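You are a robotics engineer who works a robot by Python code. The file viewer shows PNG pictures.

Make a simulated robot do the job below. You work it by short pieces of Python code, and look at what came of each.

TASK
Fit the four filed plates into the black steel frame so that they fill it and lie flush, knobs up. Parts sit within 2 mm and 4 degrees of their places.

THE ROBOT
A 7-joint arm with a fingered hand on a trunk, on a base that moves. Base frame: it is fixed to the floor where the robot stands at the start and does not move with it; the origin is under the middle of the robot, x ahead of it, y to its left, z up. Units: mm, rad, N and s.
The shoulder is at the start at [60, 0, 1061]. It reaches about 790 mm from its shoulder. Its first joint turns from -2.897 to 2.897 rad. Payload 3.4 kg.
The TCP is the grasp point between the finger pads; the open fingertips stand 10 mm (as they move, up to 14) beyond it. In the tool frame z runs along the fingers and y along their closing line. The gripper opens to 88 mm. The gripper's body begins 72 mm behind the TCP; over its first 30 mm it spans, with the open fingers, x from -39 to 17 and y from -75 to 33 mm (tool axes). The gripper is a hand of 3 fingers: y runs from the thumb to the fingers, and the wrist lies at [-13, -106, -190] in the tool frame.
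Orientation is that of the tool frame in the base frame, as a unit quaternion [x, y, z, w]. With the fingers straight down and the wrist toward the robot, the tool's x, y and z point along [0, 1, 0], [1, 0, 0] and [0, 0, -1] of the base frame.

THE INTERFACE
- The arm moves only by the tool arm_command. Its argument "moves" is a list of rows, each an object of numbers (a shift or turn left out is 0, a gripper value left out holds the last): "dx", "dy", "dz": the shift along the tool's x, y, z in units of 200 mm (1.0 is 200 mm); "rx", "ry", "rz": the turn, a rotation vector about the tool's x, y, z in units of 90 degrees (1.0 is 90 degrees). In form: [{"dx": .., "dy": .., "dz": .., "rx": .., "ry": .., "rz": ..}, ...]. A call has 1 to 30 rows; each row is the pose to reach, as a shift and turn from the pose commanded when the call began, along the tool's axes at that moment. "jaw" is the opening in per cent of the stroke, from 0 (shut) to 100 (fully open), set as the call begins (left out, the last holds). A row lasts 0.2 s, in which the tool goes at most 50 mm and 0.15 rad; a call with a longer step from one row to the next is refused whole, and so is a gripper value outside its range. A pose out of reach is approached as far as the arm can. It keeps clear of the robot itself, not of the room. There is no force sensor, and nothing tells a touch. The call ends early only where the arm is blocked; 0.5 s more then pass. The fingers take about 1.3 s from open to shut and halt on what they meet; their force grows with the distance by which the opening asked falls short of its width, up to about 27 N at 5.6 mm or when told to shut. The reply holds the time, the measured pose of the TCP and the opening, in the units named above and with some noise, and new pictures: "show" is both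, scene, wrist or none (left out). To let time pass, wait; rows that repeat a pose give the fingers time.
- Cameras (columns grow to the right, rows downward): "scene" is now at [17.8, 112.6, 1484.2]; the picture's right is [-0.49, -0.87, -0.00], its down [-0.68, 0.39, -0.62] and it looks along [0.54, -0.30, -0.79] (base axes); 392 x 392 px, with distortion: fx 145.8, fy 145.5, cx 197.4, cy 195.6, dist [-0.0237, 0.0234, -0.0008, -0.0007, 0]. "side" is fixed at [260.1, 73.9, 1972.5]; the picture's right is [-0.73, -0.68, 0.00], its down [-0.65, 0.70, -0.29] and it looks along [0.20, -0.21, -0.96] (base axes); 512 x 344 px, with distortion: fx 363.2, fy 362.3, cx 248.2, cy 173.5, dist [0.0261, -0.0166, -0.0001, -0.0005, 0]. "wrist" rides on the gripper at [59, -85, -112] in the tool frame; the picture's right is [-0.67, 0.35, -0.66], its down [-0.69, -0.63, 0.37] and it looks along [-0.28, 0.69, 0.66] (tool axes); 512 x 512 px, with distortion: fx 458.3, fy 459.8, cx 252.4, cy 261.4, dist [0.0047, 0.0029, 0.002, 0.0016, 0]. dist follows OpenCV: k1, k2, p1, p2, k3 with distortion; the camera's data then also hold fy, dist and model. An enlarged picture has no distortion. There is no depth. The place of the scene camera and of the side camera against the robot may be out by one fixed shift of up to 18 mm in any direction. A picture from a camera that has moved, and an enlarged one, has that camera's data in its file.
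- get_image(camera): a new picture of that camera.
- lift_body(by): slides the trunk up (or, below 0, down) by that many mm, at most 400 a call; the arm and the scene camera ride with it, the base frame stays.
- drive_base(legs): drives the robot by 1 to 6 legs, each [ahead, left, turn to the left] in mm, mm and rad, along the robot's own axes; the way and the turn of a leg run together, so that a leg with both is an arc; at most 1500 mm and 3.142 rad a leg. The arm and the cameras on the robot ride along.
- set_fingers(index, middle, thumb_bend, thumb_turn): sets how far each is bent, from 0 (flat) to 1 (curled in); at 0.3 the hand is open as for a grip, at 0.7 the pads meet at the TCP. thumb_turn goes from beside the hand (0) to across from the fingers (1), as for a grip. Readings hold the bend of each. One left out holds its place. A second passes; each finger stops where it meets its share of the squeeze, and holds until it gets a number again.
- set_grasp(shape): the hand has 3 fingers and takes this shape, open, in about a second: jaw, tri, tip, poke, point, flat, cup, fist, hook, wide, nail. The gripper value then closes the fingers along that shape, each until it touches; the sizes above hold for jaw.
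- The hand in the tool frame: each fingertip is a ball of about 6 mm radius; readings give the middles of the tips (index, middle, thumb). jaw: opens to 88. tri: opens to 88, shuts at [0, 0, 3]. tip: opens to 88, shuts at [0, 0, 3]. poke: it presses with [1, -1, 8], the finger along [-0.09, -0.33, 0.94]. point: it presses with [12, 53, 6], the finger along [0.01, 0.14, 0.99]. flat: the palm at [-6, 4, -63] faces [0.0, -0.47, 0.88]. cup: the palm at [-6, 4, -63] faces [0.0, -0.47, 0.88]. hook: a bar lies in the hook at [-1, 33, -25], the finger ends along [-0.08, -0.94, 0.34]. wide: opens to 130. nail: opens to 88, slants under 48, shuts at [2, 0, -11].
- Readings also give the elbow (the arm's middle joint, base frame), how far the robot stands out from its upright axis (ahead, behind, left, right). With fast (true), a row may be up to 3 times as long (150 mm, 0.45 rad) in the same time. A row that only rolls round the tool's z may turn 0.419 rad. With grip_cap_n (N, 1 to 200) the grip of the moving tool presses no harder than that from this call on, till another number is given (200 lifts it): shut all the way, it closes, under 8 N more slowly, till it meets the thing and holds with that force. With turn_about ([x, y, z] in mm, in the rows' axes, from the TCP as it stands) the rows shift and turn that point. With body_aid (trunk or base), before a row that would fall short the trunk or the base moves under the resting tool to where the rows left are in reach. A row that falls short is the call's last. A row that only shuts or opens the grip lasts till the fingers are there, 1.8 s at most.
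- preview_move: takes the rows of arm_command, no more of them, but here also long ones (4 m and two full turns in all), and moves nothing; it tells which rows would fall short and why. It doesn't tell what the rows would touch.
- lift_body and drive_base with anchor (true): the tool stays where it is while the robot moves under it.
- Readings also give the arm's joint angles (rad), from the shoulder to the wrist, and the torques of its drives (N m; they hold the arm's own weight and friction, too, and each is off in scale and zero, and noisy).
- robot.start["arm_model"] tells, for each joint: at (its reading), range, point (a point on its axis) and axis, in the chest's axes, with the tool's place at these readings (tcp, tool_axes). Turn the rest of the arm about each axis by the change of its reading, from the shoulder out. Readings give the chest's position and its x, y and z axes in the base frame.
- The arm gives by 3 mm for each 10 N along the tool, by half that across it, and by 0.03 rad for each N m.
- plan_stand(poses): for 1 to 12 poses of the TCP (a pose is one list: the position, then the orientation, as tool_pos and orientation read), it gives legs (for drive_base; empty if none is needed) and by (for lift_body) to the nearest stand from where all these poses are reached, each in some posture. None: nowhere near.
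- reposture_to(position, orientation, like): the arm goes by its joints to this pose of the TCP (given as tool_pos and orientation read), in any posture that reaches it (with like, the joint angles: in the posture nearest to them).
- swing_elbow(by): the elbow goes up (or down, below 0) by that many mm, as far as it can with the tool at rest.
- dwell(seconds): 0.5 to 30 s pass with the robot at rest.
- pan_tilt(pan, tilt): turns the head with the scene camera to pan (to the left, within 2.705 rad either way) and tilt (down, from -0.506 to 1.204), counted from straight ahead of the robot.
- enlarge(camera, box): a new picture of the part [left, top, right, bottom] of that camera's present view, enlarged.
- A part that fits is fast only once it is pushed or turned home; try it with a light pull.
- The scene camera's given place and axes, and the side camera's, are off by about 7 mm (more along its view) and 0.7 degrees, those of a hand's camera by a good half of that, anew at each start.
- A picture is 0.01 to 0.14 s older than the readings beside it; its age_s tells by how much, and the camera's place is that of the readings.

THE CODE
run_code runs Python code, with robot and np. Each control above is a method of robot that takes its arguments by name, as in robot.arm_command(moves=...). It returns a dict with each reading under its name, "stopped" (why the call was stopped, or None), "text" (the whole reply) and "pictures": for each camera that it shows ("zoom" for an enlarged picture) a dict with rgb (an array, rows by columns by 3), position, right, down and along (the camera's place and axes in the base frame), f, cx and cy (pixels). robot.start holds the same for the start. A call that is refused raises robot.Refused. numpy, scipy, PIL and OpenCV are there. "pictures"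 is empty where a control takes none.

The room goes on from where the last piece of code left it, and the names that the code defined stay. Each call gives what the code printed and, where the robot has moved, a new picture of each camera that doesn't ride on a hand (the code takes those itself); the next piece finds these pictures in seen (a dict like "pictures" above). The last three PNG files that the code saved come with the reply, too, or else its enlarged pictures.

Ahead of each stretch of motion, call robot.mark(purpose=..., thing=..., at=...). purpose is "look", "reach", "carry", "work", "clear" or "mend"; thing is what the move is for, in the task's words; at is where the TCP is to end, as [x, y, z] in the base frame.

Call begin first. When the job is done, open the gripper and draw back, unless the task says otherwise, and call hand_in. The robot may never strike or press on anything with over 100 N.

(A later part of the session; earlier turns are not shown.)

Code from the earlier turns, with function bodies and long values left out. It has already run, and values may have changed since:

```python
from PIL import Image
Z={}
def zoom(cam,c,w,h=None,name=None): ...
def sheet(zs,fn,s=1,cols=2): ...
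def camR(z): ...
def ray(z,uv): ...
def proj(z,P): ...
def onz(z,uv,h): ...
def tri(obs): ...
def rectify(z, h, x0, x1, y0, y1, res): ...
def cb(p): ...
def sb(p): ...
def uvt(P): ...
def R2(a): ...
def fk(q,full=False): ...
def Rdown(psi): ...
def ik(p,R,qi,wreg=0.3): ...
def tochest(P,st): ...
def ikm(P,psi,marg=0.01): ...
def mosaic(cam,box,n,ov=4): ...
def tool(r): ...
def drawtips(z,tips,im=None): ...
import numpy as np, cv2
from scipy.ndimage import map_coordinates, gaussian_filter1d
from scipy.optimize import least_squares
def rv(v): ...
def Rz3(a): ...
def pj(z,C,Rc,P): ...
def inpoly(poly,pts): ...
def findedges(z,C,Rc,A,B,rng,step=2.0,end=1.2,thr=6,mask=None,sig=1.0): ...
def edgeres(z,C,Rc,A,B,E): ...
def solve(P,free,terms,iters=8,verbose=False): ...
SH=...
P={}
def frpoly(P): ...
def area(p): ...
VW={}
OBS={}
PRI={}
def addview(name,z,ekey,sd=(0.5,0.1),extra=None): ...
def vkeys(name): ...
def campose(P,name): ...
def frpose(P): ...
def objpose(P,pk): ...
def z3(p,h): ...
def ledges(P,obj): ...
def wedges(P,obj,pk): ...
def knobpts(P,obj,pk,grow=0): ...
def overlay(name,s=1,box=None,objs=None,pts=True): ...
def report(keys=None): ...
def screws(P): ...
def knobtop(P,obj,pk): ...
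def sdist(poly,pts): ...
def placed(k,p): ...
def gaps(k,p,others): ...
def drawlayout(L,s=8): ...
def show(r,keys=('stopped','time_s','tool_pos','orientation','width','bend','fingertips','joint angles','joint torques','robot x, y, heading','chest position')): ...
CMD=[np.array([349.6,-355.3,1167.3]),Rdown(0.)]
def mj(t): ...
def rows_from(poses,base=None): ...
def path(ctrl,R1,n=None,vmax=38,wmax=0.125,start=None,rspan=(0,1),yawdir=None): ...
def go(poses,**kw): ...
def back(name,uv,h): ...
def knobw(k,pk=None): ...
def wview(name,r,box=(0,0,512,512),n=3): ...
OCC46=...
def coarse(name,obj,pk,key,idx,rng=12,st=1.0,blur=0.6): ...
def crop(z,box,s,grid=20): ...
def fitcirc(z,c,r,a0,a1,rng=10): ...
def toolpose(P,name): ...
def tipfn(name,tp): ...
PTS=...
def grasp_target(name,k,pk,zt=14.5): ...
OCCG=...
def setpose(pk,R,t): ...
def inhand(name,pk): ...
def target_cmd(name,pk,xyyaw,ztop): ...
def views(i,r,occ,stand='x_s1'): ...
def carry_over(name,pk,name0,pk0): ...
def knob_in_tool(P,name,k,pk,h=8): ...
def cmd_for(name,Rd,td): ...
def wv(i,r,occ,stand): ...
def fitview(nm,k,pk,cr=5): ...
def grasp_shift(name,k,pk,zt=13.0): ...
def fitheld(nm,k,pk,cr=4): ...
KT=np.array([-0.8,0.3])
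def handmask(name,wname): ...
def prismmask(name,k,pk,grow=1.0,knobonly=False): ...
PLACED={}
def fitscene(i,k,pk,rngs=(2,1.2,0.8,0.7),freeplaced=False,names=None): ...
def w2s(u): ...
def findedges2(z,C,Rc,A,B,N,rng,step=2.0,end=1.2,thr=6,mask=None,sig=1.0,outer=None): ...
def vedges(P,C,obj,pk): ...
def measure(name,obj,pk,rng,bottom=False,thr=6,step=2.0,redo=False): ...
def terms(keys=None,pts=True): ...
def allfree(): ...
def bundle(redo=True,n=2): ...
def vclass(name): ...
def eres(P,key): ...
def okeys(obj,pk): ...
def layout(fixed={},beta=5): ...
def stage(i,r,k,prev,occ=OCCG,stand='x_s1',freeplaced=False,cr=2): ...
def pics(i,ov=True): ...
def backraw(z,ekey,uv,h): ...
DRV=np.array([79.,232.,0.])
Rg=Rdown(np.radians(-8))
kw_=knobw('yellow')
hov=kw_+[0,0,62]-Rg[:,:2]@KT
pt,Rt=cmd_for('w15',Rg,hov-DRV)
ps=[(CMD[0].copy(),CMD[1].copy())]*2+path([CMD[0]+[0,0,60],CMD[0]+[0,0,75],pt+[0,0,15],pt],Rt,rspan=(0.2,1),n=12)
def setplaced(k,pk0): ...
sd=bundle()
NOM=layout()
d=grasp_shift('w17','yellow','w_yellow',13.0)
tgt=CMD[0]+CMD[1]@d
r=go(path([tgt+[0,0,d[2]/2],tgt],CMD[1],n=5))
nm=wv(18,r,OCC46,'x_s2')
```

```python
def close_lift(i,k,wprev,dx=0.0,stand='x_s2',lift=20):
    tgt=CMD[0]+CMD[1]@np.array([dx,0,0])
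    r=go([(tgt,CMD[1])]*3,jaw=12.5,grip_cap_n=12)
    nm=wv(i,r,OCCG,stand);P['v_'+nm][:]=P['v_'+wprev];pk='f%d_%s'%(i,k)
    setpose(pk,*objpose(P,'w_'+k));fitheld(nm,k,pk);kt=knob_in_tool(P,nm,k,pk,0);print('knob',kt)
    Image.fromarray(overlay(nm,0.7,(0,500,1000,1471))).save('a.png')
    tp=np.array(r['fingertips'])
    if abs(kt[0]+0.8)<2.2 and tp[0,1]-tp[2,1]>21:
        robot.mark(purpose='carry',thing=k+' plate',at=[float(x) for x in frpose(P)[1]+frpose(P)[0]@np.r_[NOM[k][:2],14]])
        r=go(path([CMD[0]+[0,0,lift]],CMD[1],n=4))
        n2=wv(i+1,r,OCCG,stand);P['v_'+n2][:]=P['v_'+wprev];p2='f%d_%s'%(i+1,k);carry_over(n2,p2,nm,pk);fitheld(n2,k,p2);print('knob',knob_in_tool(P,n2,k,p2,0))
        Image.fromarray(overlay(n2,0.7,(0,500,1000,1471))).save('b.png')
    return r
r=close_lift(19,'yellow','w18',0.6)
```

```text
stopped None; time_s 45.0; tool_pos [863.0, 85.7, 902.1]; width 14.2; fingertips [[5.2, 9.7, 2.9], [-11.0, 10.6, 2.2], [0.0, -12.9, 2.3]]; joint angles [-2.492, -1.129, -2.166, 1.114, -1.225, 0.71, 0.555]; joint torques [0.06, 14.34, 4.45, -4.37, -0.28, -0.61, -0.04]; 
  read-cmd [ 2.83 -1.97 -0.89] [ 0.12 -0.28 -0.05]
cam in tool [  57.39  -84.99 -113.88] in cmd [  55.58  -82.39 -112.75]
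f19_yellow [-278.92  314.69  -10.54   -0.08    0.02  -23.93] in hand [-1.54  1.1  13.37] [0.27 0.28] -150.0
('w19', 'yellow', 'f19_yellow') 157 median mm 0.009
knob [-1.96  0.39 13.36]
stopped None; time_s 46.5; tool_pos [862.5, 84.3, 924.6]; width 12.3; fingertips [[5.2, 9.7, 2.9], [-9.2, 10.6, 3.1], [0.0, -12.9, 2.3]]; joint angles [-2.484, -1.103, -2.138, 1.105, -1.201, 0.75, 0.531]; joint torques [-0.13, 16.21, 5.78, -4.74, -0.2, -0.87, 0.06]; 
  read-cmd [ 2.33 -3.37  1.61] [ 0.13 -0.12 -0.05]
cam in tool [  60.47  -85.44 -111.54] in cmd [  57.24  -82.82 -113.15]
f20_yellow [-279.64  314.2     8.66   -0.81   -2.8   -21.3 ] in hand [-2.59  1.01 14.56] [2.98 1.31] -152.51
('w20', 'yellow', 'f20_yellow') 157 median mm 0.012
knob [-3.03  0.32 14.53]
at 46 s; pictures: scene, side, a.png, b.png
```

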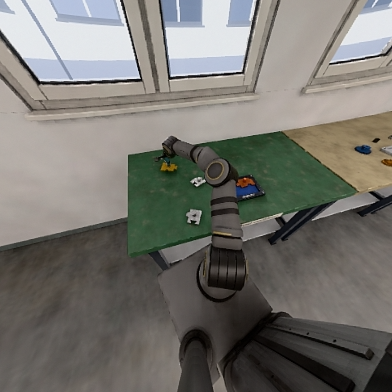

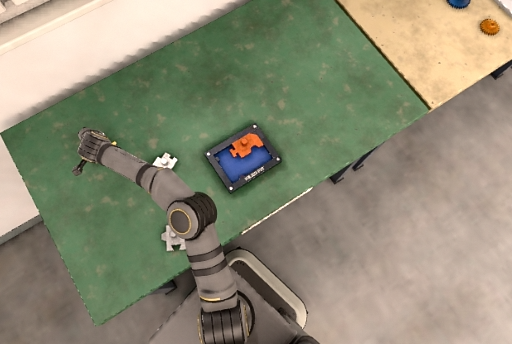

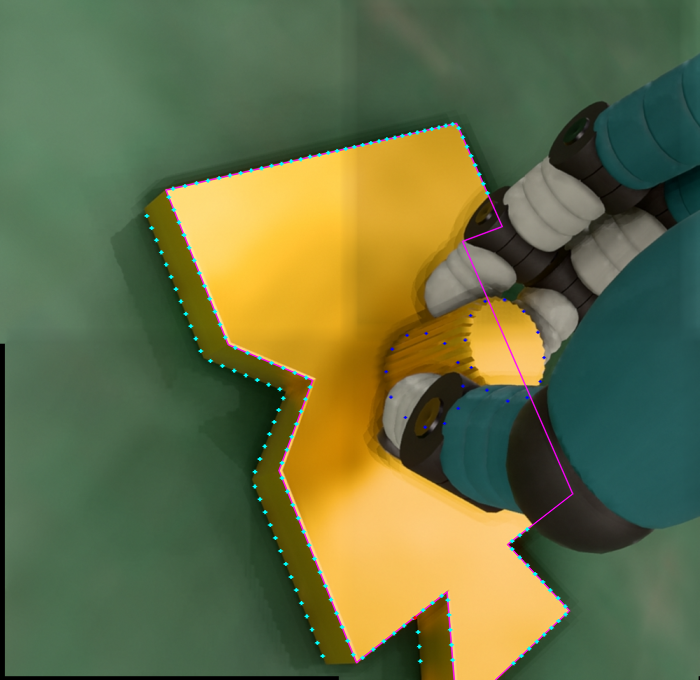

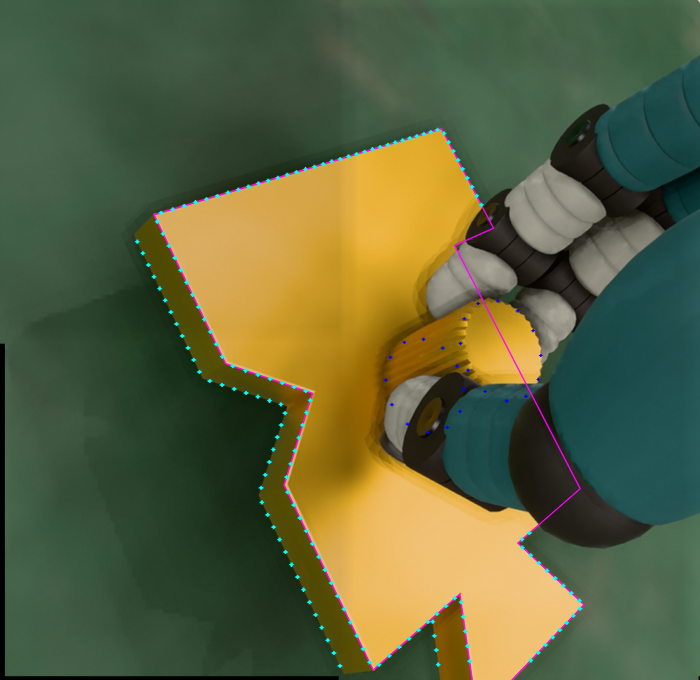

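```python
def target6(name,pk,x6):
    P['f_tmp']=np.array(x6,float);Rp,tp=objpose(P,'f_tmp');del P['f_tmp']
    Ri,ti=inhand(name,pk);Rd=Rp@Ri.T;td=tp-Rd@ti
    R,t=toolpose(P,name);p0,R0=VW[name]['cmd'];return p0+(td-t),Rd@R.T@R0
def lean(k,off,rx,ry,low,yaw=0):
    """pose whose bottom outline is shifted by off from its place, with its lowest corner 'low' above the rim"""
    Q=rv(np.radians([rx,ry,0]))@Rz3(np.radians(NOM[k][2]+yaw));b=z3(P['sh_'+k],-P['h'][1])@Q.T;c=Q@[0,0,-P['h'][1]]
    return np.r_[NOM[k][:2]+off-c[:2],low+0.25-b[:,2].min(),rx,ry,NOM[k][2]+yaw]
def bottom(k,x6):
    Q=rv(np.radians([x6[3],x6[4],0]))@Rz3(np.radians(x6[5]));b=z3(P['sh_'+k],-P['h'][1])@Q.T+x6[:3]
    return np.c_[placed(k,NOM[k]),b[:,:2]-placed(k,NOM[k]),b[:,2]-0.25]
x6=lean('yellow',[1,2.5],5,0,9);print(x6);print(bottom('yellow',x6))
pt,Rt=target6('w20','f20_yellow',x6)
ps=path([CMD[0]+[0,0,45],np.array([790,-170,965.]),pt+[30,0,50],pt+[0,0,55],pt],Rt,vmax=36)
print(len(ps),[np.round(p).tolist() for p,_ in ps]);print(robot.preview_move(moves=rows_from(ps))['text'])
```

```text
[44.31 34.46 20.57  5.    0.   -0.04]
[[ 0.19  0.19  1.    2.62  9.  ]
 [25.87  0.17  1.    2.62  9.  ]
 [36.01 11.3   1.    2.58  9.97]
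 [46.07  0.18  1.    2.62  9.  ]
 [75.78  0.16  1.    2.62  9.  ]
 [75.8  19.34  1.    2.55 10.67]
 [91.79 12.35  1.    2.58 10.06]
 [91.81 41.65  1.    2.47 12.62]
 [75.76 34.65  1.    2.49 12.01]
 [75.77 53.88  1.    2.42 13.68]
 [23.63 53.91  1.    2.42 13.68]
 [23.64 65.92  1.    2.37 14.73]
 [ 0.24 65.93  1.    2.37 14.73]]
19 [[860.0, 87.0, 927.0], [858.0, 80.0, 934.0], [852.0, 65.0, 942.0], [841.0, 43.0, 949.0], [824.0, 16.0, 954.0], [804.0, -11.0, 959.0], [781.0, -36.0, 963.0], [756.0, -60.0, 966.0], [729.0, -81.0, 969.0], [701.0, -100.0, 971.0], [671.0, -117.0, 973.0], [639.0, -131.0, 975.0], [607.0, -142.0, 976.0], [574.0, -151.0, 975.0], [542.0, -157.0, 972.0], [519.0, -159.0, 964.0], [509.0, -159.0, 949.0], [508.0, -159.0, 938.0], [508.0, -159.0, 935.0]]
every row is in reach
fingertips at the last pose, as now bent (base frame): [[518.0, -153.0, 931.0], [522.0, -167.0, 931.0], [497.0, -163.0, 930.0]]
at 46 s; pictures: scene, side
```

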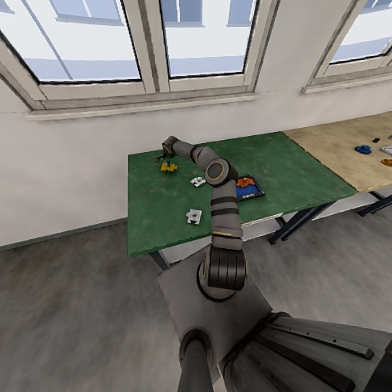

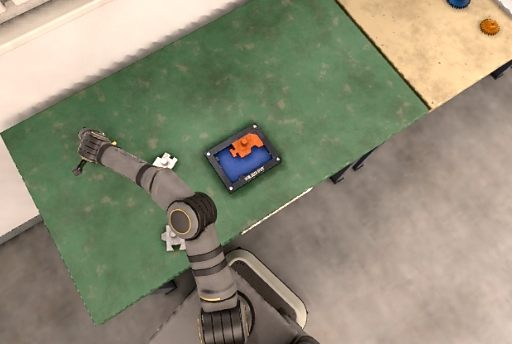

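```python
r=go(ps)
def stage_far(i,r,k,prev,stand='x_s2'):
    views(i,r,OCCG,stand);wn='w%d'%i;pk='f%d_%s'%(i,k)
    carry_over(wn,pk,'w%d'%prev,'f%d_%s'%(prev,k))
    VW[wn]['mask']=None
    print('coarse',coarse(wn,'frame','w_frame','v_'+wn,[0,1],4,0.5),coarse('cc%d'%i,'frame','w_frame','v_cc%d'%i,[0,1],3,0.5))
    carry_over(wn,pk,'w%d'%prev,'f%d_%s'%(prev,k));VW[wn]['mask']=None;fitheld(wn,k,pk,3)
    keys,sd=fitscene(i,k,pk,rngs=(2,1.5,1,0.7,0.7),freeplaced=0.7)
    Ri,ti=inhand(wn,pk);print('found',P[pk],'off nominal',P[pk][[0,1,5]]-NOM[k]);print('in hand',ti,np.degrees(Ri[:2,2]),round(np.degrees(np.arctan2(Ri[1,0],Ri[0,0])),2))
    print([(k_[0],k_[1],len(OBS[k_]),round(float(np.median(np.abs(eres(P,k_)/OBS[k_][:,4]))),2)) for k_ in keys if len(OBS[k_])])
    return pk
pk=stage_far(21,r,'yellow',20);pics(21);print(P['p_orange'])
```

```text
stopped None; time_s 51.7; tool_pos [509.9, -159.5, 934.3]; width 9.3; fingertips [[4.6, 11.5, 3.0], [-8.5, 11.6, 4.1], [-0.2, -11.6, 2.7]]; joint angles [-0.935, -1.216, -1.644, 1.834, -0.667, 0.867, -0.902]; joint torques [-0.32, 9.14, 6.27, -1.77, 0.28, -0.41, 0.05]; 
  read-cmd [ 2.34 -0.44 -0.46] [ 0.05 -0.41 -0.07]
cam in tool [  59.33  -85.65 -112.61] in cmd [  58.55  -84.28 -111.28]
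coarse [ 1.5 -0.5] [ 0.5 -0.5]
f21_yellow [ 122.76  -40.87  282.55 -184.21  -32.42   50.79] in hand [ -35.45  -74.99 -258.35] [  1.62 -12.62] -122.07
Traceback (most recent call last):
  File "code49", line 13, in <module>
    pk=stage_far(21,r,'yellow',20);pics(21);print(P['p_orange'])
  File "code49", line 9, in stage_far
    keys,sd=fitscene(i,k,pk,rngs=(2,1.5,1,0.7,0.7),freeplaced=0.7)
            ~~~~~~~~^^^^^^^^^^^^^^^^^^^^^^^^^^^^^^^^^^^^^^^^^^^^^^
  File "code37", line 28, in fitscene
    if k: m|=prismmask(nm,k,pk,rng+0.3)
             ~~~~~~~~~^^^^^^^^^^^^^^^^^
  File "code37", line 19, in prismmask
    return cv2.dilate(m,cv2.getStructuringElement(cv2.MORPH_ELLIPSE,(2*g+1,2*g+1)))
                        ~~~~~~~~~~~~~~~~~~~~~~~~~^^^^^^^^^^^^^^^^^^^^^^^^^^^^^^^^^
cv2.error: OpenCV(4.12.0) /io/opencv/modules/imgproc/src/filterengine.hpp:367: error: (-215:Assertion failed) anchor.inside(Rect(0, 0, ksize.width, ksize.height)) in function 'normalizeAnchor'
at 52 s; pictures: scene, side, 314_zoom.png, 315_zoom.png, 317_zoom.png
```

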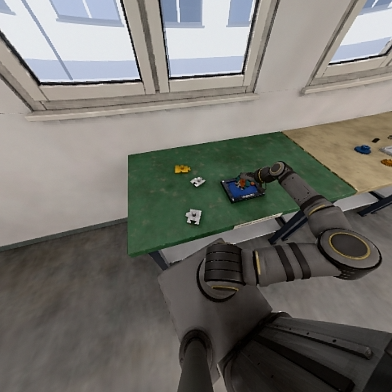

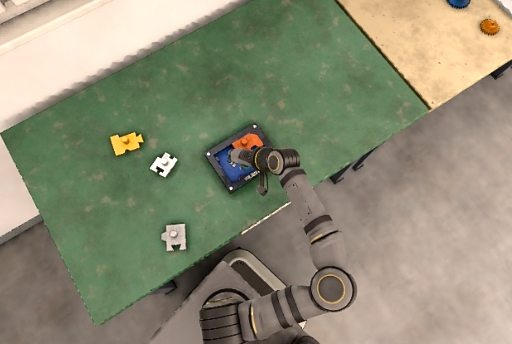

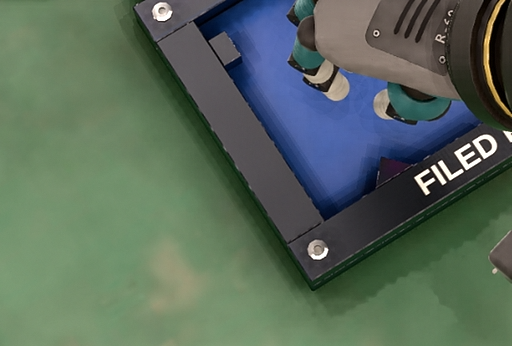

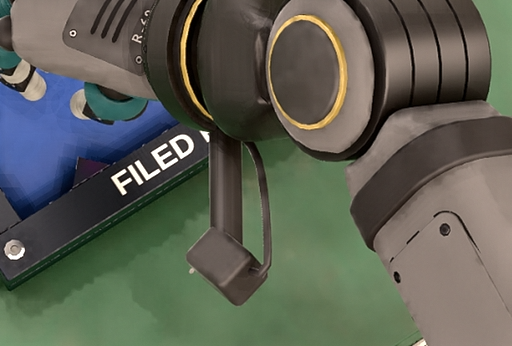

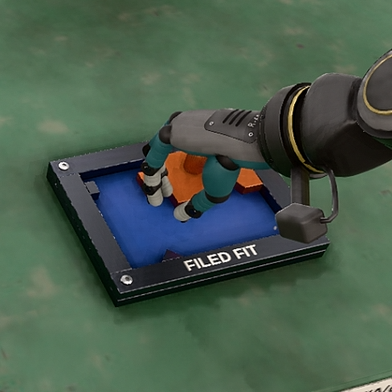

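```python
for k_ in [k for k in OBS if k[0] in('w21','s_21','cc21')]: del OBS[k_]
P.pop('f21_yellow',None)
ims=[]
ref=VW['w21']['z']['rgb'];bx=(500,720,900,1260)
ed=cv2.Canny(cv2.resize(ref[bx[1]:bx[3],bx[0]:bx[2]],None,fx=1,fy=1),40,90)>0
for nm in ('w21','w11','w12','w13','w5','w19','w20','w15'):
    im=VW[nm]['z']['rgb'][bx[1]:bx[3],bx[0]:bx[2]].copy()
    if nm!='w21': im[ed]=(0,255,255)
    cv2.putText(im,nm,(5,25),0,.8,(255,255,255),2);ims.append(im)
    print(nm,VW[nm]['r']['width'],VW[nm]['r']['bend'],VW[nm]['r']['fingertips'])
sheet(ims,'a.png',cols=4)
for nm,k,pk in(('w4','orange','w2_orange'),('w5','orange','f5_orange'),('w7','orange','w6_orange'),('w10','orange','w9_orange'),('w11','orange','f11_orange'),('w12','orange','f12_orange'),('w13','orange','f13_orange'),('w14','orange','f14_orange'),('w15','orange','f15_orange'),('w18','yellow','w_yellow'),('w19','yellow','f19_yellow'),('w20','yellow','f20_yellow')):
    print(nm,knob_in_tool(P,nm,k,pk,11))
Z['s21y']=zoom('side',(126,143),70);sheet([Z['s21y']],'b.png',s=1.5,cols=1)
```

```text
w21 9.3 [0.65, 0.64, 0.66, 1.0] [[4.6, 11.5, 3.0], [-8.5, 11.6, 4.1], [-0.2, -11.6, 2.7]]
w11 16.9 [0.64, 0.66, 0.63, 1.0] [[4.4, 13.1, 3.1], [-9.9, 11.6, 1.1], [0.4, -11.0, 0.9]]
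w12 15.1 [0.64, 0.66, 0.64, 1.0] [[4.4, 13.1, 3.1], [-8.3, 12.2, 1.1], [0.5, -10.9, 1.7]]
w13 13.8 [0.65, 0.66, 0.64, 1.0] [[5.3, 12.6, 3.2], [-9.4, 11.7, 2.0], [0.6, -12.9, 2.3]]
w5 6.2 [0.67, 0.68, 0.63, 1.0] [[4.0, 7.8, 3.8], [-8.9, 8.2, 4.3], [-0.5, -13.9, 2.1]]
w19 14.2 [0.67, 0.66, 0.63, 1.0] [[5.2, 9.7, 2.9], [-11.0, 10.6, 2.2], [0.0, -12.9, 2.3]]
w20 12.3 [0.67, 0.65, 0.64, 1.0] [[5.2, 9.7, 2.9], [-9.2, 10.6, 3.1], [0.0, -12.9, 2.3]]
w15 13.7 [0.65, 0.67, 0.64, 1.0] [[5.3, 12.6, 3.2], [-9.4, 11.7, 2.0], [2.4, -12.1, 2.1]]
w4 [-0.04 -0.97  2.79]
w5 [-2.58 -2.17  1.24]
w7 [-2.87 -1.4  28.41]
w10 [ 0.45 -0.76  1.17]
w11 [0.   1.94 1.14]
w12 [-0.08  2.02  2.23]
w13 [-0.13  1.69  2.91]
w14 [-0.12  1.66  2.93]
w15 [0.79 1.54 2.88]
w18 [-0.23  0.56  2.29]
w19 [-1.91  0.45  2.36]
w20 [-2.46  0.58  3.54]
at 52 s; pictures: a.png, b.png
```

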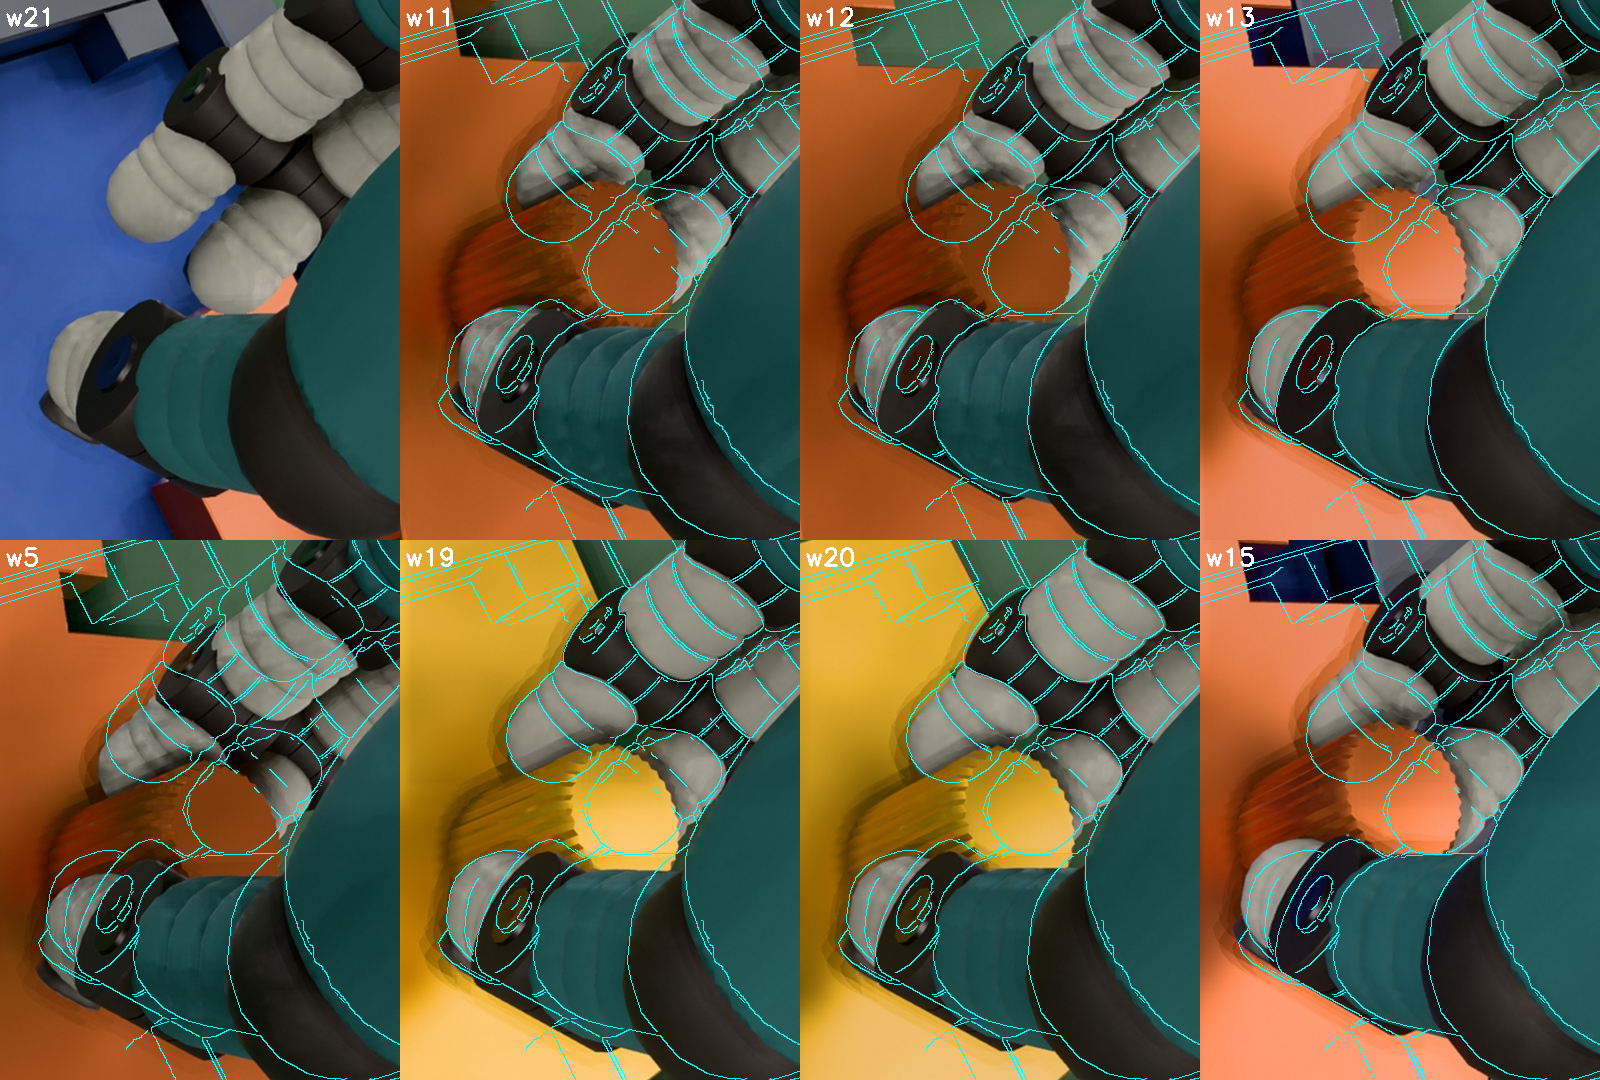

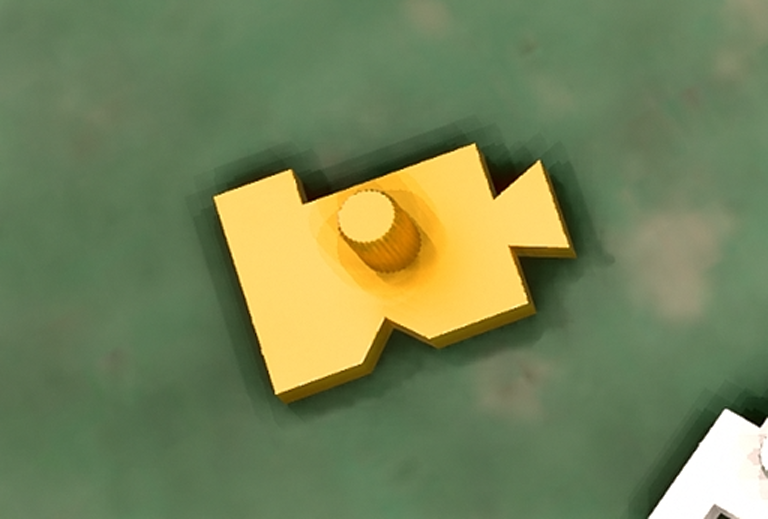

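```python
def knobobs(name,k,pk,add=True):
    z=VW[name]['z'];C,Rc=campose(P,name);R,t=objpose(P,pk);c=P['kn_'+k].copy();rr=8.0;H=P['knob'][1];im=z['rgb'].astype(np.float32)
    for rng in (1.5,0.9):
        pts=[]
        for a in np.linspace(0,2*np.pi,120,endpoint=False):
            s=np.arange(rr-rng-.4,rr+rng+.4,0.04);q=c+s[:,None]*[np.cos(a),np.sin(a)];u=pj(z,C,Rc,z3(q,H)@R.T+t)
            if any(inpoly(h,u[[0,-1]]).any() for h in VW[name].get('occ',[])): continue
            pr=cv2.remap(im,u[None,:,0].astype(np.float32),u[None,:,1].astype(np.float32),cv2.INTER_CUBIC)[0]
            g=np.linalg.norm(gaussian_filter1d(pr,4,axis=0,order=1),axis=1)[10:-10];pts.append(q[10+np.argmax(g)])
        pts=np.array(pts);x=least_squares(lambda x:np.linalg.norm(pts-x[:2],axis=1)-x[2],np.r_[c,rr],loss='cauchy',f_scale=0.3).x;c,rr=x[:2],x[2]
    u=pj(z,C,Rc,z3(c[None],H)@R.T+t);print(name,k,c,rr,len(pts))
    if add: PTS.append((name,(lambda P,k=k,pk=pk:knobtop(P,k,pk)),['kn_'+k,'knob','h',pk],u,1.2))
PTS[:]=[p for p in PTS if p[0]!='w4']
for a in (('w4','orange','w2_orange'),('w7','orange','w6_orange'),('w10','orange','w9_orange'),('w17','yellow','w_yellow'),('w18','yellow','w_yellow')): knobobs(*a)
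addview('s_21y',Z['s21y'],'e_side',(0.001,0.002))
k2=back('s_21y',np.array([366,216])/1.5,912.6)[0];P['w21_yellow']=np.r_[k2[:2],-116.]
for rng in (4,3,2,1):
    measure('s_21y','yellow','w21_yellow',rng);solve(P,['w21_yellow'],terms([('s_21y','yellow','w21_yellow')],False))
# the empty-handed wrist picture also shows the frame and the orange plate
VW['w21']['occ']=[OCCG,np.array([(590,860),(720,860),(760,1060),(660,1060)],float)];P['v_w21'][:]=0
print(coarse('w21','frame','w_frame','v_w21',[0,1],4,0.5));keys,sd=fitscene(21,None,None,rngs=(2,1.5,1,0.7),freeplaced=0.7)
sd=bundle()
for k in ('e_wrist','x_s2','v_w21','h','fr','knob','kn_orange','kn_yellow','w21_yellow','p_orange'): print(k,P[k].ravel(),sd[k])
for nm,k,pk in(('w4','orange','w2_orange'),('w5','orange','f5_orange'),('w10','orange','w9_orange'),('w11','orange','f11_orange'),('w13','orange','f13_orange'),('w18','yellow','w_yellow'),('w19','yellow','f19_yellow'),('w20','yellow','f20_yellow')):
    print(nm,knob_in_tool(P,nm,k,pk,11))
def com(k):
    s=P['sh_'+k];a=area(s);cr=s[:,0]*np.roll(s[:,1],-1)-s[:,1]*np.roll(s[:,0],-1);return ((s+np.roll(s,-1,0))*cr[:,None]).sum(0)/(6*a)-P['kn_'+k]
for k,pk in (('yellow','w21_yellow'),('white','w_white'),('grey','w_grey')):
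    c=R2(np.radians(P[pk][2]))@com(k);print(k,np.linalg.norm(c),np.degrees(np.arctan2(c[1],c[0])))
for psi in (-35,-50,-65,-75):
    g=knobw('yellow','w21_yellow')+[0,0,45]-[179,169,1061];print(psi,*ikm(g,np.radians(psi)))
Image.fromarray(overlay('w21',0.75,(0,200,1100,1471))).save('a.png')
```

```text
w4 orange [-0.31 -0.13] 8.165268560895637 120
w7 orange [-0.22 -0.03] 7.896712388533272 101
w10 orange [-0.57  0.04] 8.10481021750533 101
w17 yellow [ 0.68 -0.05] 7.932603483368482 120
w18 yellow [0.66 0.18] 7.999118794595343 100
[ 1.5 -0.5]
e_wrist [ 2.83 -2.12 -1.28  0.07 -0.1   0.26] [0.22 0.26 0.42 0.07 0.06 0.07]
x_s2 [-0.24 -0.79  0.04  0.01  0.    0.09] [0.87 1.   0.27 0.03 0.02 0.06]
v_w21 [ 0.35  0.05  0.64 -0.02  0.01  0.04] [0.62 0.63 0.42 0.06 0.06 0.07]
h [881.77   8.53  18.54] [0.56 0.02 0.08]
fr [150.07 109.66  17.83  17.91  25.75  46.42  36.07  11.16  83.96  98.17   8.87  19.73  20.22] [0.23 0.17 0.15 0.17 0.12 0.13 0.1  0.09 0.14 0.16 0.04 0.03 0.04]
knob [ 8.3  21.93] [1.   0.32]
kn_orange [-0.28 -0.41] [0.11 0.28]
kn_yellow [ 0.65 -0.27] [0.11 0.28]
w21_yellow [ 827.23   13.29 -115.29] [0.95 0.99 0.11]
p_orange [100.26  88.6    0.47  -0.01   0.01  -0.06] [0.15 0.14 0.07 0.02 0.02 0.05]
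w4 [ 0.03 -0.87  2.75]
w5 [-2.51 -2.07  1.2 ]
w10 [ 0.52 -0.66  1.12]
w11 [0.08 2.03 1.1 ]
w13 [-0.05  1.77  2.86]
w18 [-0.25  0.66  2.25]
w19 [-1.93  0.55  2.32]
w20 [-2.47  0.68  3.5 ]
yellow 4.783942431029636 100.72595455334023
white 4.99991013579805 78.54701298656029
grey 4.081224573504636 145.15839019678788
-35 [-2.27 -1.24 -1.79  1.22 -1.74  1.12  1.06] 0.00017083703530706217
-50 [-2.38 -1.23 -1.85  1.13 -1.76  1.26  1.31] 0.0004259480939207833
-65 [-2.52 -1.24 -1.91  0.96 -1.76  1.41  1.48] 0.000988703422616009
-75 [-2.63 -1.28 -1.94  0.79 -1.76  1.51  1.56] 0.0018123781494480244
at 52 s; pictures: a.png
```

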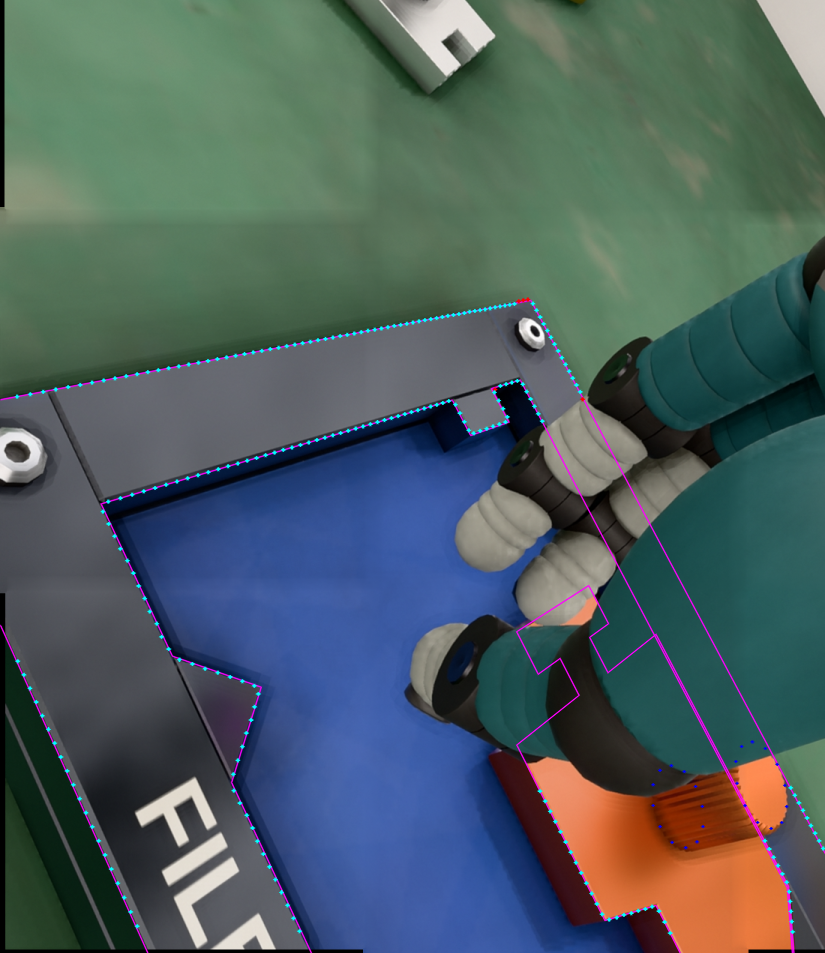

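```python
KT=np.array([0.0,-0.5])
Rg=Rdown(np.radians(-60));kw_=knobw('yellow','w21_yellow');hov=kw_+[0,0,42]-Rg[:,:2]@KT
pt,Rt=cmd_for('w21',Rg,hov)
ps=path([CMD[0]+[0,0,55],pt+[0,0,50],pt],Rt,wmax=0.14,vmax=42);print(len(ps),[int(p[2]) for p,_ in ps],robot.preview_move(moves=rows_from(ps))['text'])
robot.mark(purpose='mend',thing='yellow plate',at=[float(x) for x in pt-[0,0,30]])
r=go(ps,jaw=42)
nm=wv(22,r,OCC46,'x_s2');fitview(nm,'yellow','w21_yellow',5)
Image.fromarray(overlay(nm,0.7,(0,500,1000,1471))).save('a.png')
```

```text
13 [940, 952, 961, 968, 971, 972, 972, 970, 965, 958, 949, 938, 932] every row is in reach
fingertips at the last pose, as now bent (base frame): [[837.0, 3.0, 929.0], [825.0, -5.0, 928.0], [821.0, 21.0, 929.0]]
stopped None; time_s 55.5; tool_pos [828.1, 11.0, 934.6]; width 34.0; fingertips [[4.6, 23.8, 4.3], [-9.2, 24.9, 4.1], [-0.2, -25.1, 3.0]]; joint angles [-2.552, -1.101, -2.173, 1.016, -1.491, 1.227, 1.428]; joint torques [0.18, 14.5, 3.69, -3.21, -0.37, -0.16, 0.05]; 
  read-cmd [ 3.38 -1.19  2.28] [ 0.01 -0.12 -0.03]
cam in tool [  58.81  -84.99 -111.99] in cmd [  60.99  -82.35 -114.32]
coarse [0. 0.]
[-0.67 -0.01  0.6   0.05 -0.14 -0.01]
('w22', 'yellow', 'w21_yellow') 169 median mm 0.023
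knob in tool [-0.06 -1.71 44.21]
at 56 s; pictures: scene, side, a.png
```

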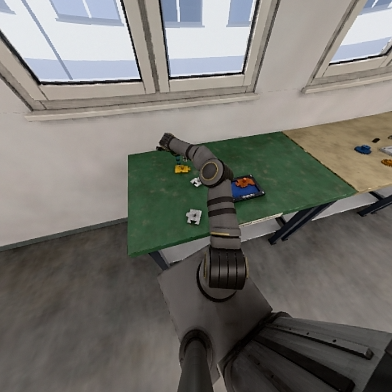

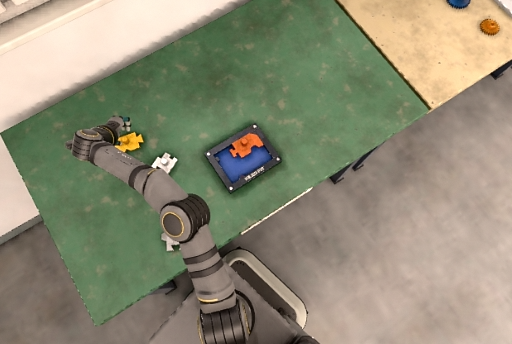

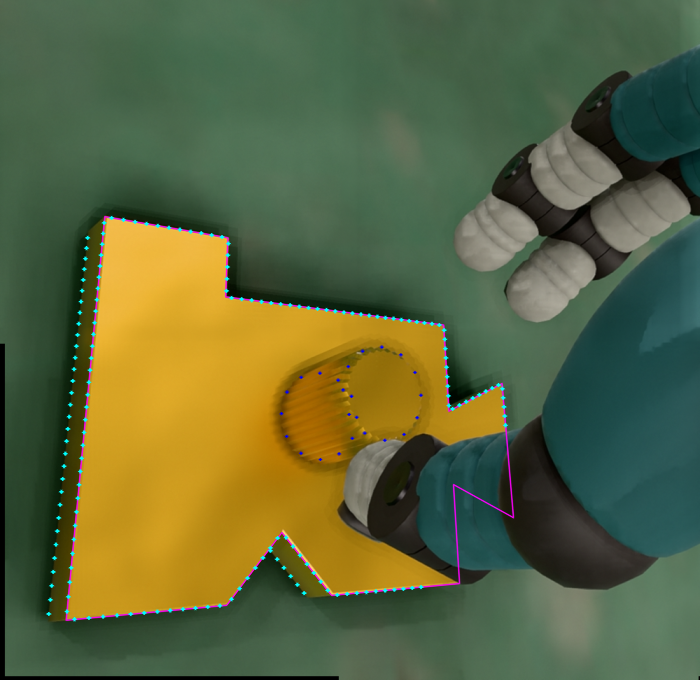

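```python
d=grasp_shift('w22','yellow','w21_yellow',12.5);tgt=CMD[0]+CMD[1]@d;print(d)
r=go(path([tgt+[0,0,d[2]/2],tgt],CMD[1],n=4))
nm=wv(23,r,OCC46,'x_s2');fitview(nm,'yellow','w21_yellow',3)
Image.fromarray(overlay(nm,0.7,(0,500,1000,1471))).save('a.png')
```

```text
[-0.03 -1.27 31.71]
stopped None; time_s 56.8; tool_pos [827.3, 11.5, 901.6]; width 34.0; fingertips [[4.6, 23.8, 4.3], [-9.2, 24.9, 4.1], [-0.2, -25.1, 3.0]]; joint angles [-2.546, -1.14, -2.201, 1.059, -1.527, 1.182, 1.491]; joint torques [0.4, 13.81, 3.68, -3.5, -0.45, -0.19, 0.05]; 
  read-cmd [ 3.42 -1.94  0.98] [-0.02 -0.01 -0.03]
cam in tool [  57.23  -84.68 -112.46] in cmd [  59.28  -81.31 -113.42]
coarse [-1.  1.]
[-0.49  1.39  0.2   0.06  0.01 -0.1 ]
('w23', 'yellow', 'w21_yellow') 113 median mm 0.010
knob in tool [ 1.23 -0.12 11.18]
at 57 s; pictures: scene, side, a.png
```

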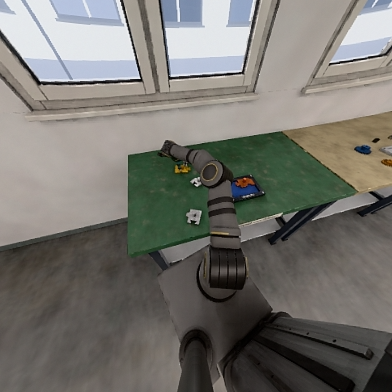

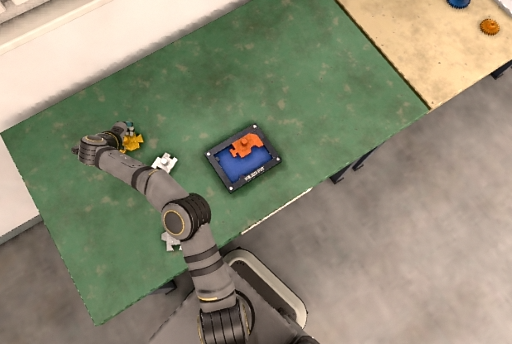

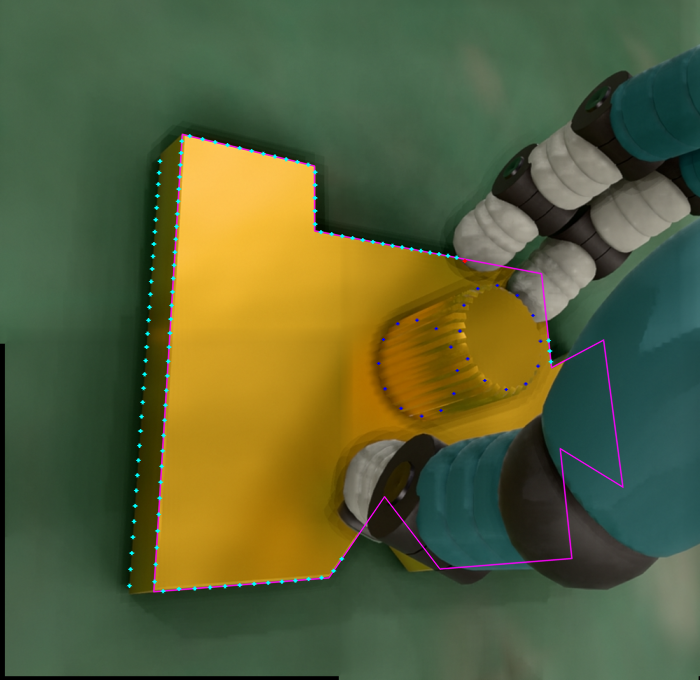

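```python
tgt=CMD[0]+CMD[1]@np.array([0.8,0,-1.2])
r=go([(tgt,CMD[1])]*4,jaw=9,grip_cap_n=14)
nm=wv(24,r,OCCG,'x_s2');P['v_w24'][:]=P['v_w23'];setpose('f24_yellow',*objpose(P,'w21_yellow'));fitheld('w24','yellow','f24_yellow');print(knob_in_tool(P,'w24','yellow','f24_yellow',11))
def fing(names):
    ims=[]
    for nm in names:
        im=VW[nm]['z']['rgb'][bx[1]:bx[3],bx[0]:bx[2]].copy();im[ed]=(0,255,255);cv2.putText(im,nm,(5,25),0,.8,(255,255,255),2);ims.append(im)
    sheet(ims,'b.png',cols=len(ims))
Image.fromarray(overlay(nm,0.6,(0,500,1000,1471))).save('a.png');fing(['w24'])
```

```text
stopped None; time_s 58.1; tool_pos [827.8, 10.9, 902.0]; width 14.1; fingertips [[6.1, 12.5, 2.9], [-9.2, 10.7, 1.8], [-0.3, -10.6, 2.2]]; joint angles [-2.552, -1.143, -2.199, 1.047, -1.527, 1.183, 1.485]; joint torques [0.19, 15.21, 3.98, -4.16, -0.57, -0.23, 0.05]; 
  read-cmd [ 3.22 -2.93  0.18] [ 0.01 -0.12 -0.14]
cam in tool [  59.31  -85.65 -112.58] in cmd [  60.64  -81.46 -112.83]
f24_yellow [-202.01  298.58  -10.21    0.     -0.14  -10.91] in hand [ 0.84  1.64 11.97] [ 0.09 -0.54] 144.83
('w24', 'yellow', 'f24_yellow') 136 median mm 0.019
[0.17 1.69 0.96]
at 58 s; pictures: scene, side, a.png, b.png
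```

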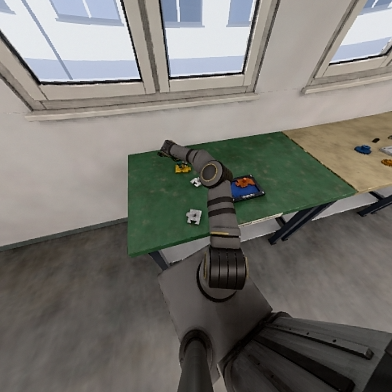

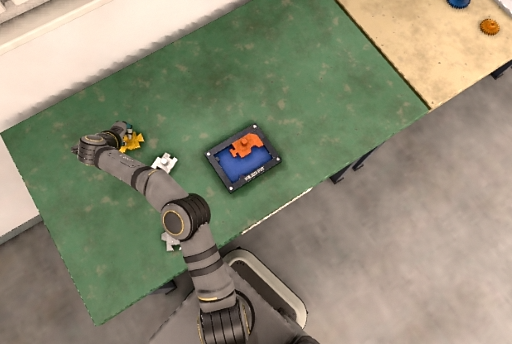

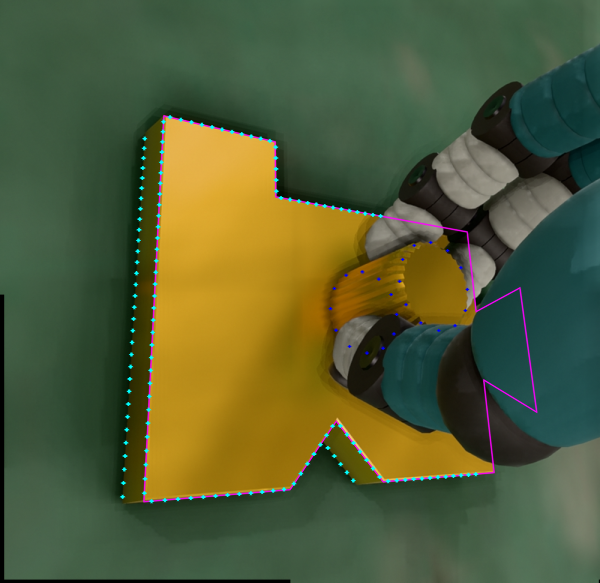

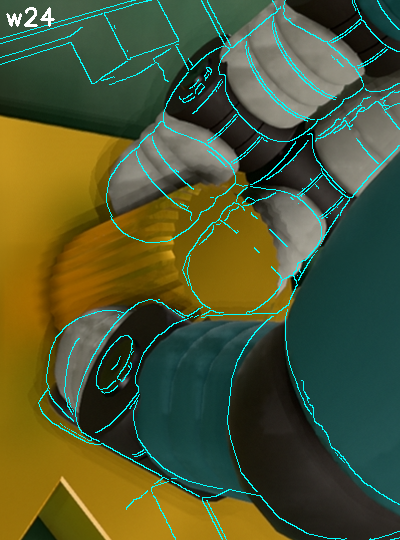

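```python
robot.mark(purpose='carry',thing='yellow plate',at=[float(x) for x in frpose(P)[1]+frpose(P)[0]@np.r_[NOM['yellow'][:2],13]])
r=go(path([CMD[0]+[0,0,20]],CMD[1],n=4))
nm=wv(25,r,OCCG,'x_s2');P['v_w25'][:]=P['v_w23'];carry_over('w25','f25_yellow','w24','f24_yellow');fitheld('w25','yellow','f25_yellow');print(knob_in_tool(P,'w25','yellow','f25_yellow',11))
Image.fromarray(overlay(nm,0.6,(0,500,1000,1471))).save('a.png');fing(['w24','w25'])
```

```text
stopped None; time_s 59.4; tool_pos [828.9, 12.8, 920.7]; width 13.5; fingertips [[6.1, 12.5, 2.9], [-8.6, 11.5, 3.3], [-0.3, -10.6, 2.2]]; joint angles [-2.552, -1.121, -2.182, 1.03, -1.51, 1.211, 1.454]; joint torques [-0.06, 17.31, 4.72, -5.08, -0.72, -0.16, 0.0]; 
  read-cmd [ 4.32 -1.03 -1.12] [-0.02 -0.01 -0.03]
cam in tool [  56.81  -85.14 -111.15] in cmd [  60.1   -82.1  -110.02]
f25_yellow [-202.12  298.1     6.41   -0.84    0.11   -9.07] in hand [ 0.93  1.63 12.64] [0.5  0.27] 143.13
('w25', 'yellow', 'f25_yellow') 136 median mm 0.016
[0.34 1.85 1.64]
at 59 s; pictures: scene, side, a.png, b.png
```

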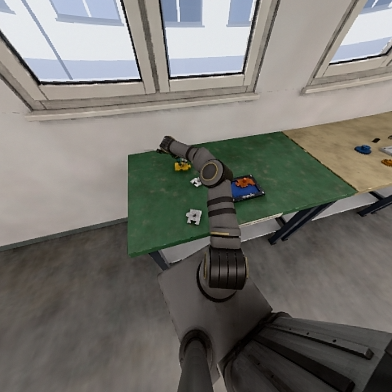

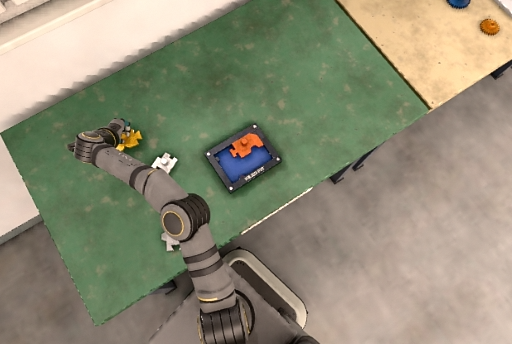

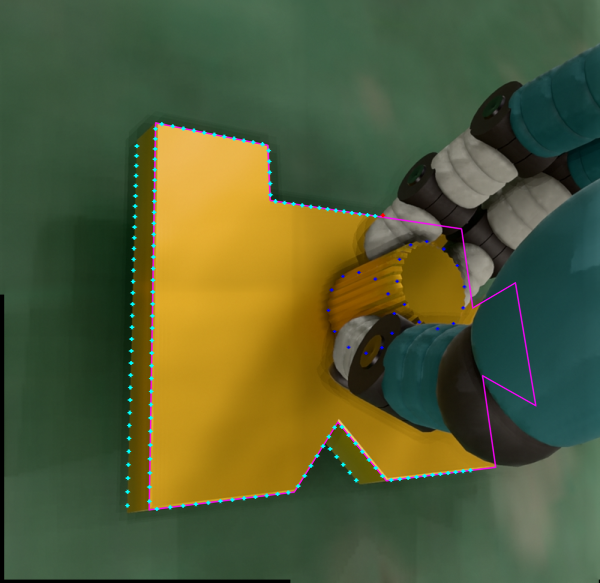

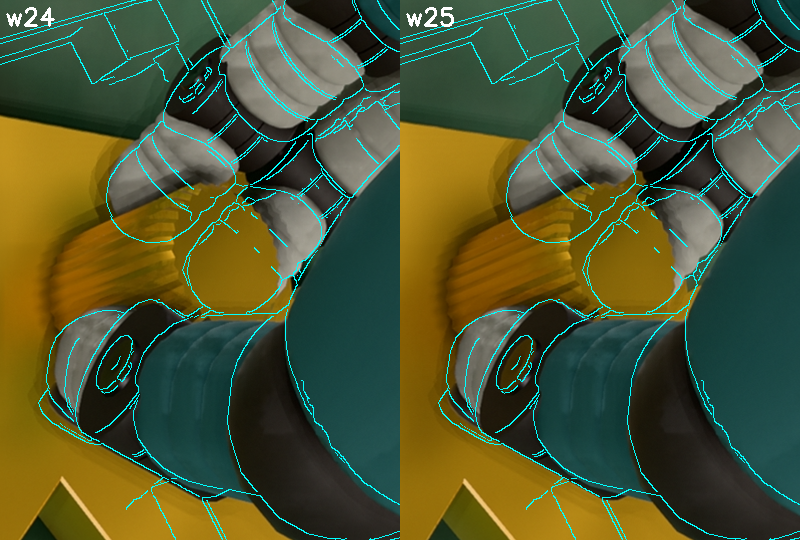

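```python
NOM=layout()
x6=lean('yellow',[1,2.5],5,0,9)
pt,Rt=target6('w25','f25_yellow',x6)
ps=path([CMD[0]+[0,0,45],np.array([780,-170,958.]),pt+[30,0,45],pt+[0,0,50],pt],Rt,vmax=36)
print(len(ps),[np.round(p).astype(int).tolist() for p,_ in ps]);pv=robot.preview_move(moves=rows_from(ps))['text'];print(pv)
assert 'every row' in pv
r=go(ps)
views(26,r,OCCG,'x_s2');carry_over('w26','f26_yellow','w25','f25_yellow')
ob=[('yellow','f26_yellow'),('frame','w_frame')]
Image.fromarray(overlay('w26',0.7,(0,0,1100,1471),objs=ob)).save('a.png')
sheet([overlay('s_26',1,objs=ob),overlay('cc26',2,objs=ob)],'b.png')
```

```text
16 [[824, 13, 926], [822, 5, 936], [813, -12, 945], [797, -37, 952], [774, -62, 957], [747, -84, 961], [719, -103, 964], [688, -119, 967], [657, -133, 969], [624, -143, 971], [590, -152, 972], [556, -157, 971], [527, -160, 966], [510, -161, 953], [507, -161, 940], [507, -161, 936]]
every row is in reach
fingertips at the last pose, as now bent (base frame): [[521.0, -167.0, 933.0], [509.0, -176.0, 932.0], [502.0, -153.0, 932.0]]
stopped None; time_s 63.3; tool_pos [509.3, -161.8, 932.2]; width 11.8; fingertips [[6.1, 12.5, 2.9], [-8.6, 11.5, 3.3], [0.8, -11.1, 1.6]]; joint angles [-0.913, -0.536, -1.749, 2.246, -1.552, 0.358, 1.246]; joint torques [-0.24, 5.28, 3.71, -5.67, -0.31, -0.46, 0.11]; 
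  read-cmd [ 2.03 -1.22 -3.55] [ 0.18 -0.15 -0.15]
cam in tool [  57.86  -84.7  -113.47] in cmd [  58.27  -82.49 -110.01]
at 63 s; pictures: scene, side, a.png, b.png
```

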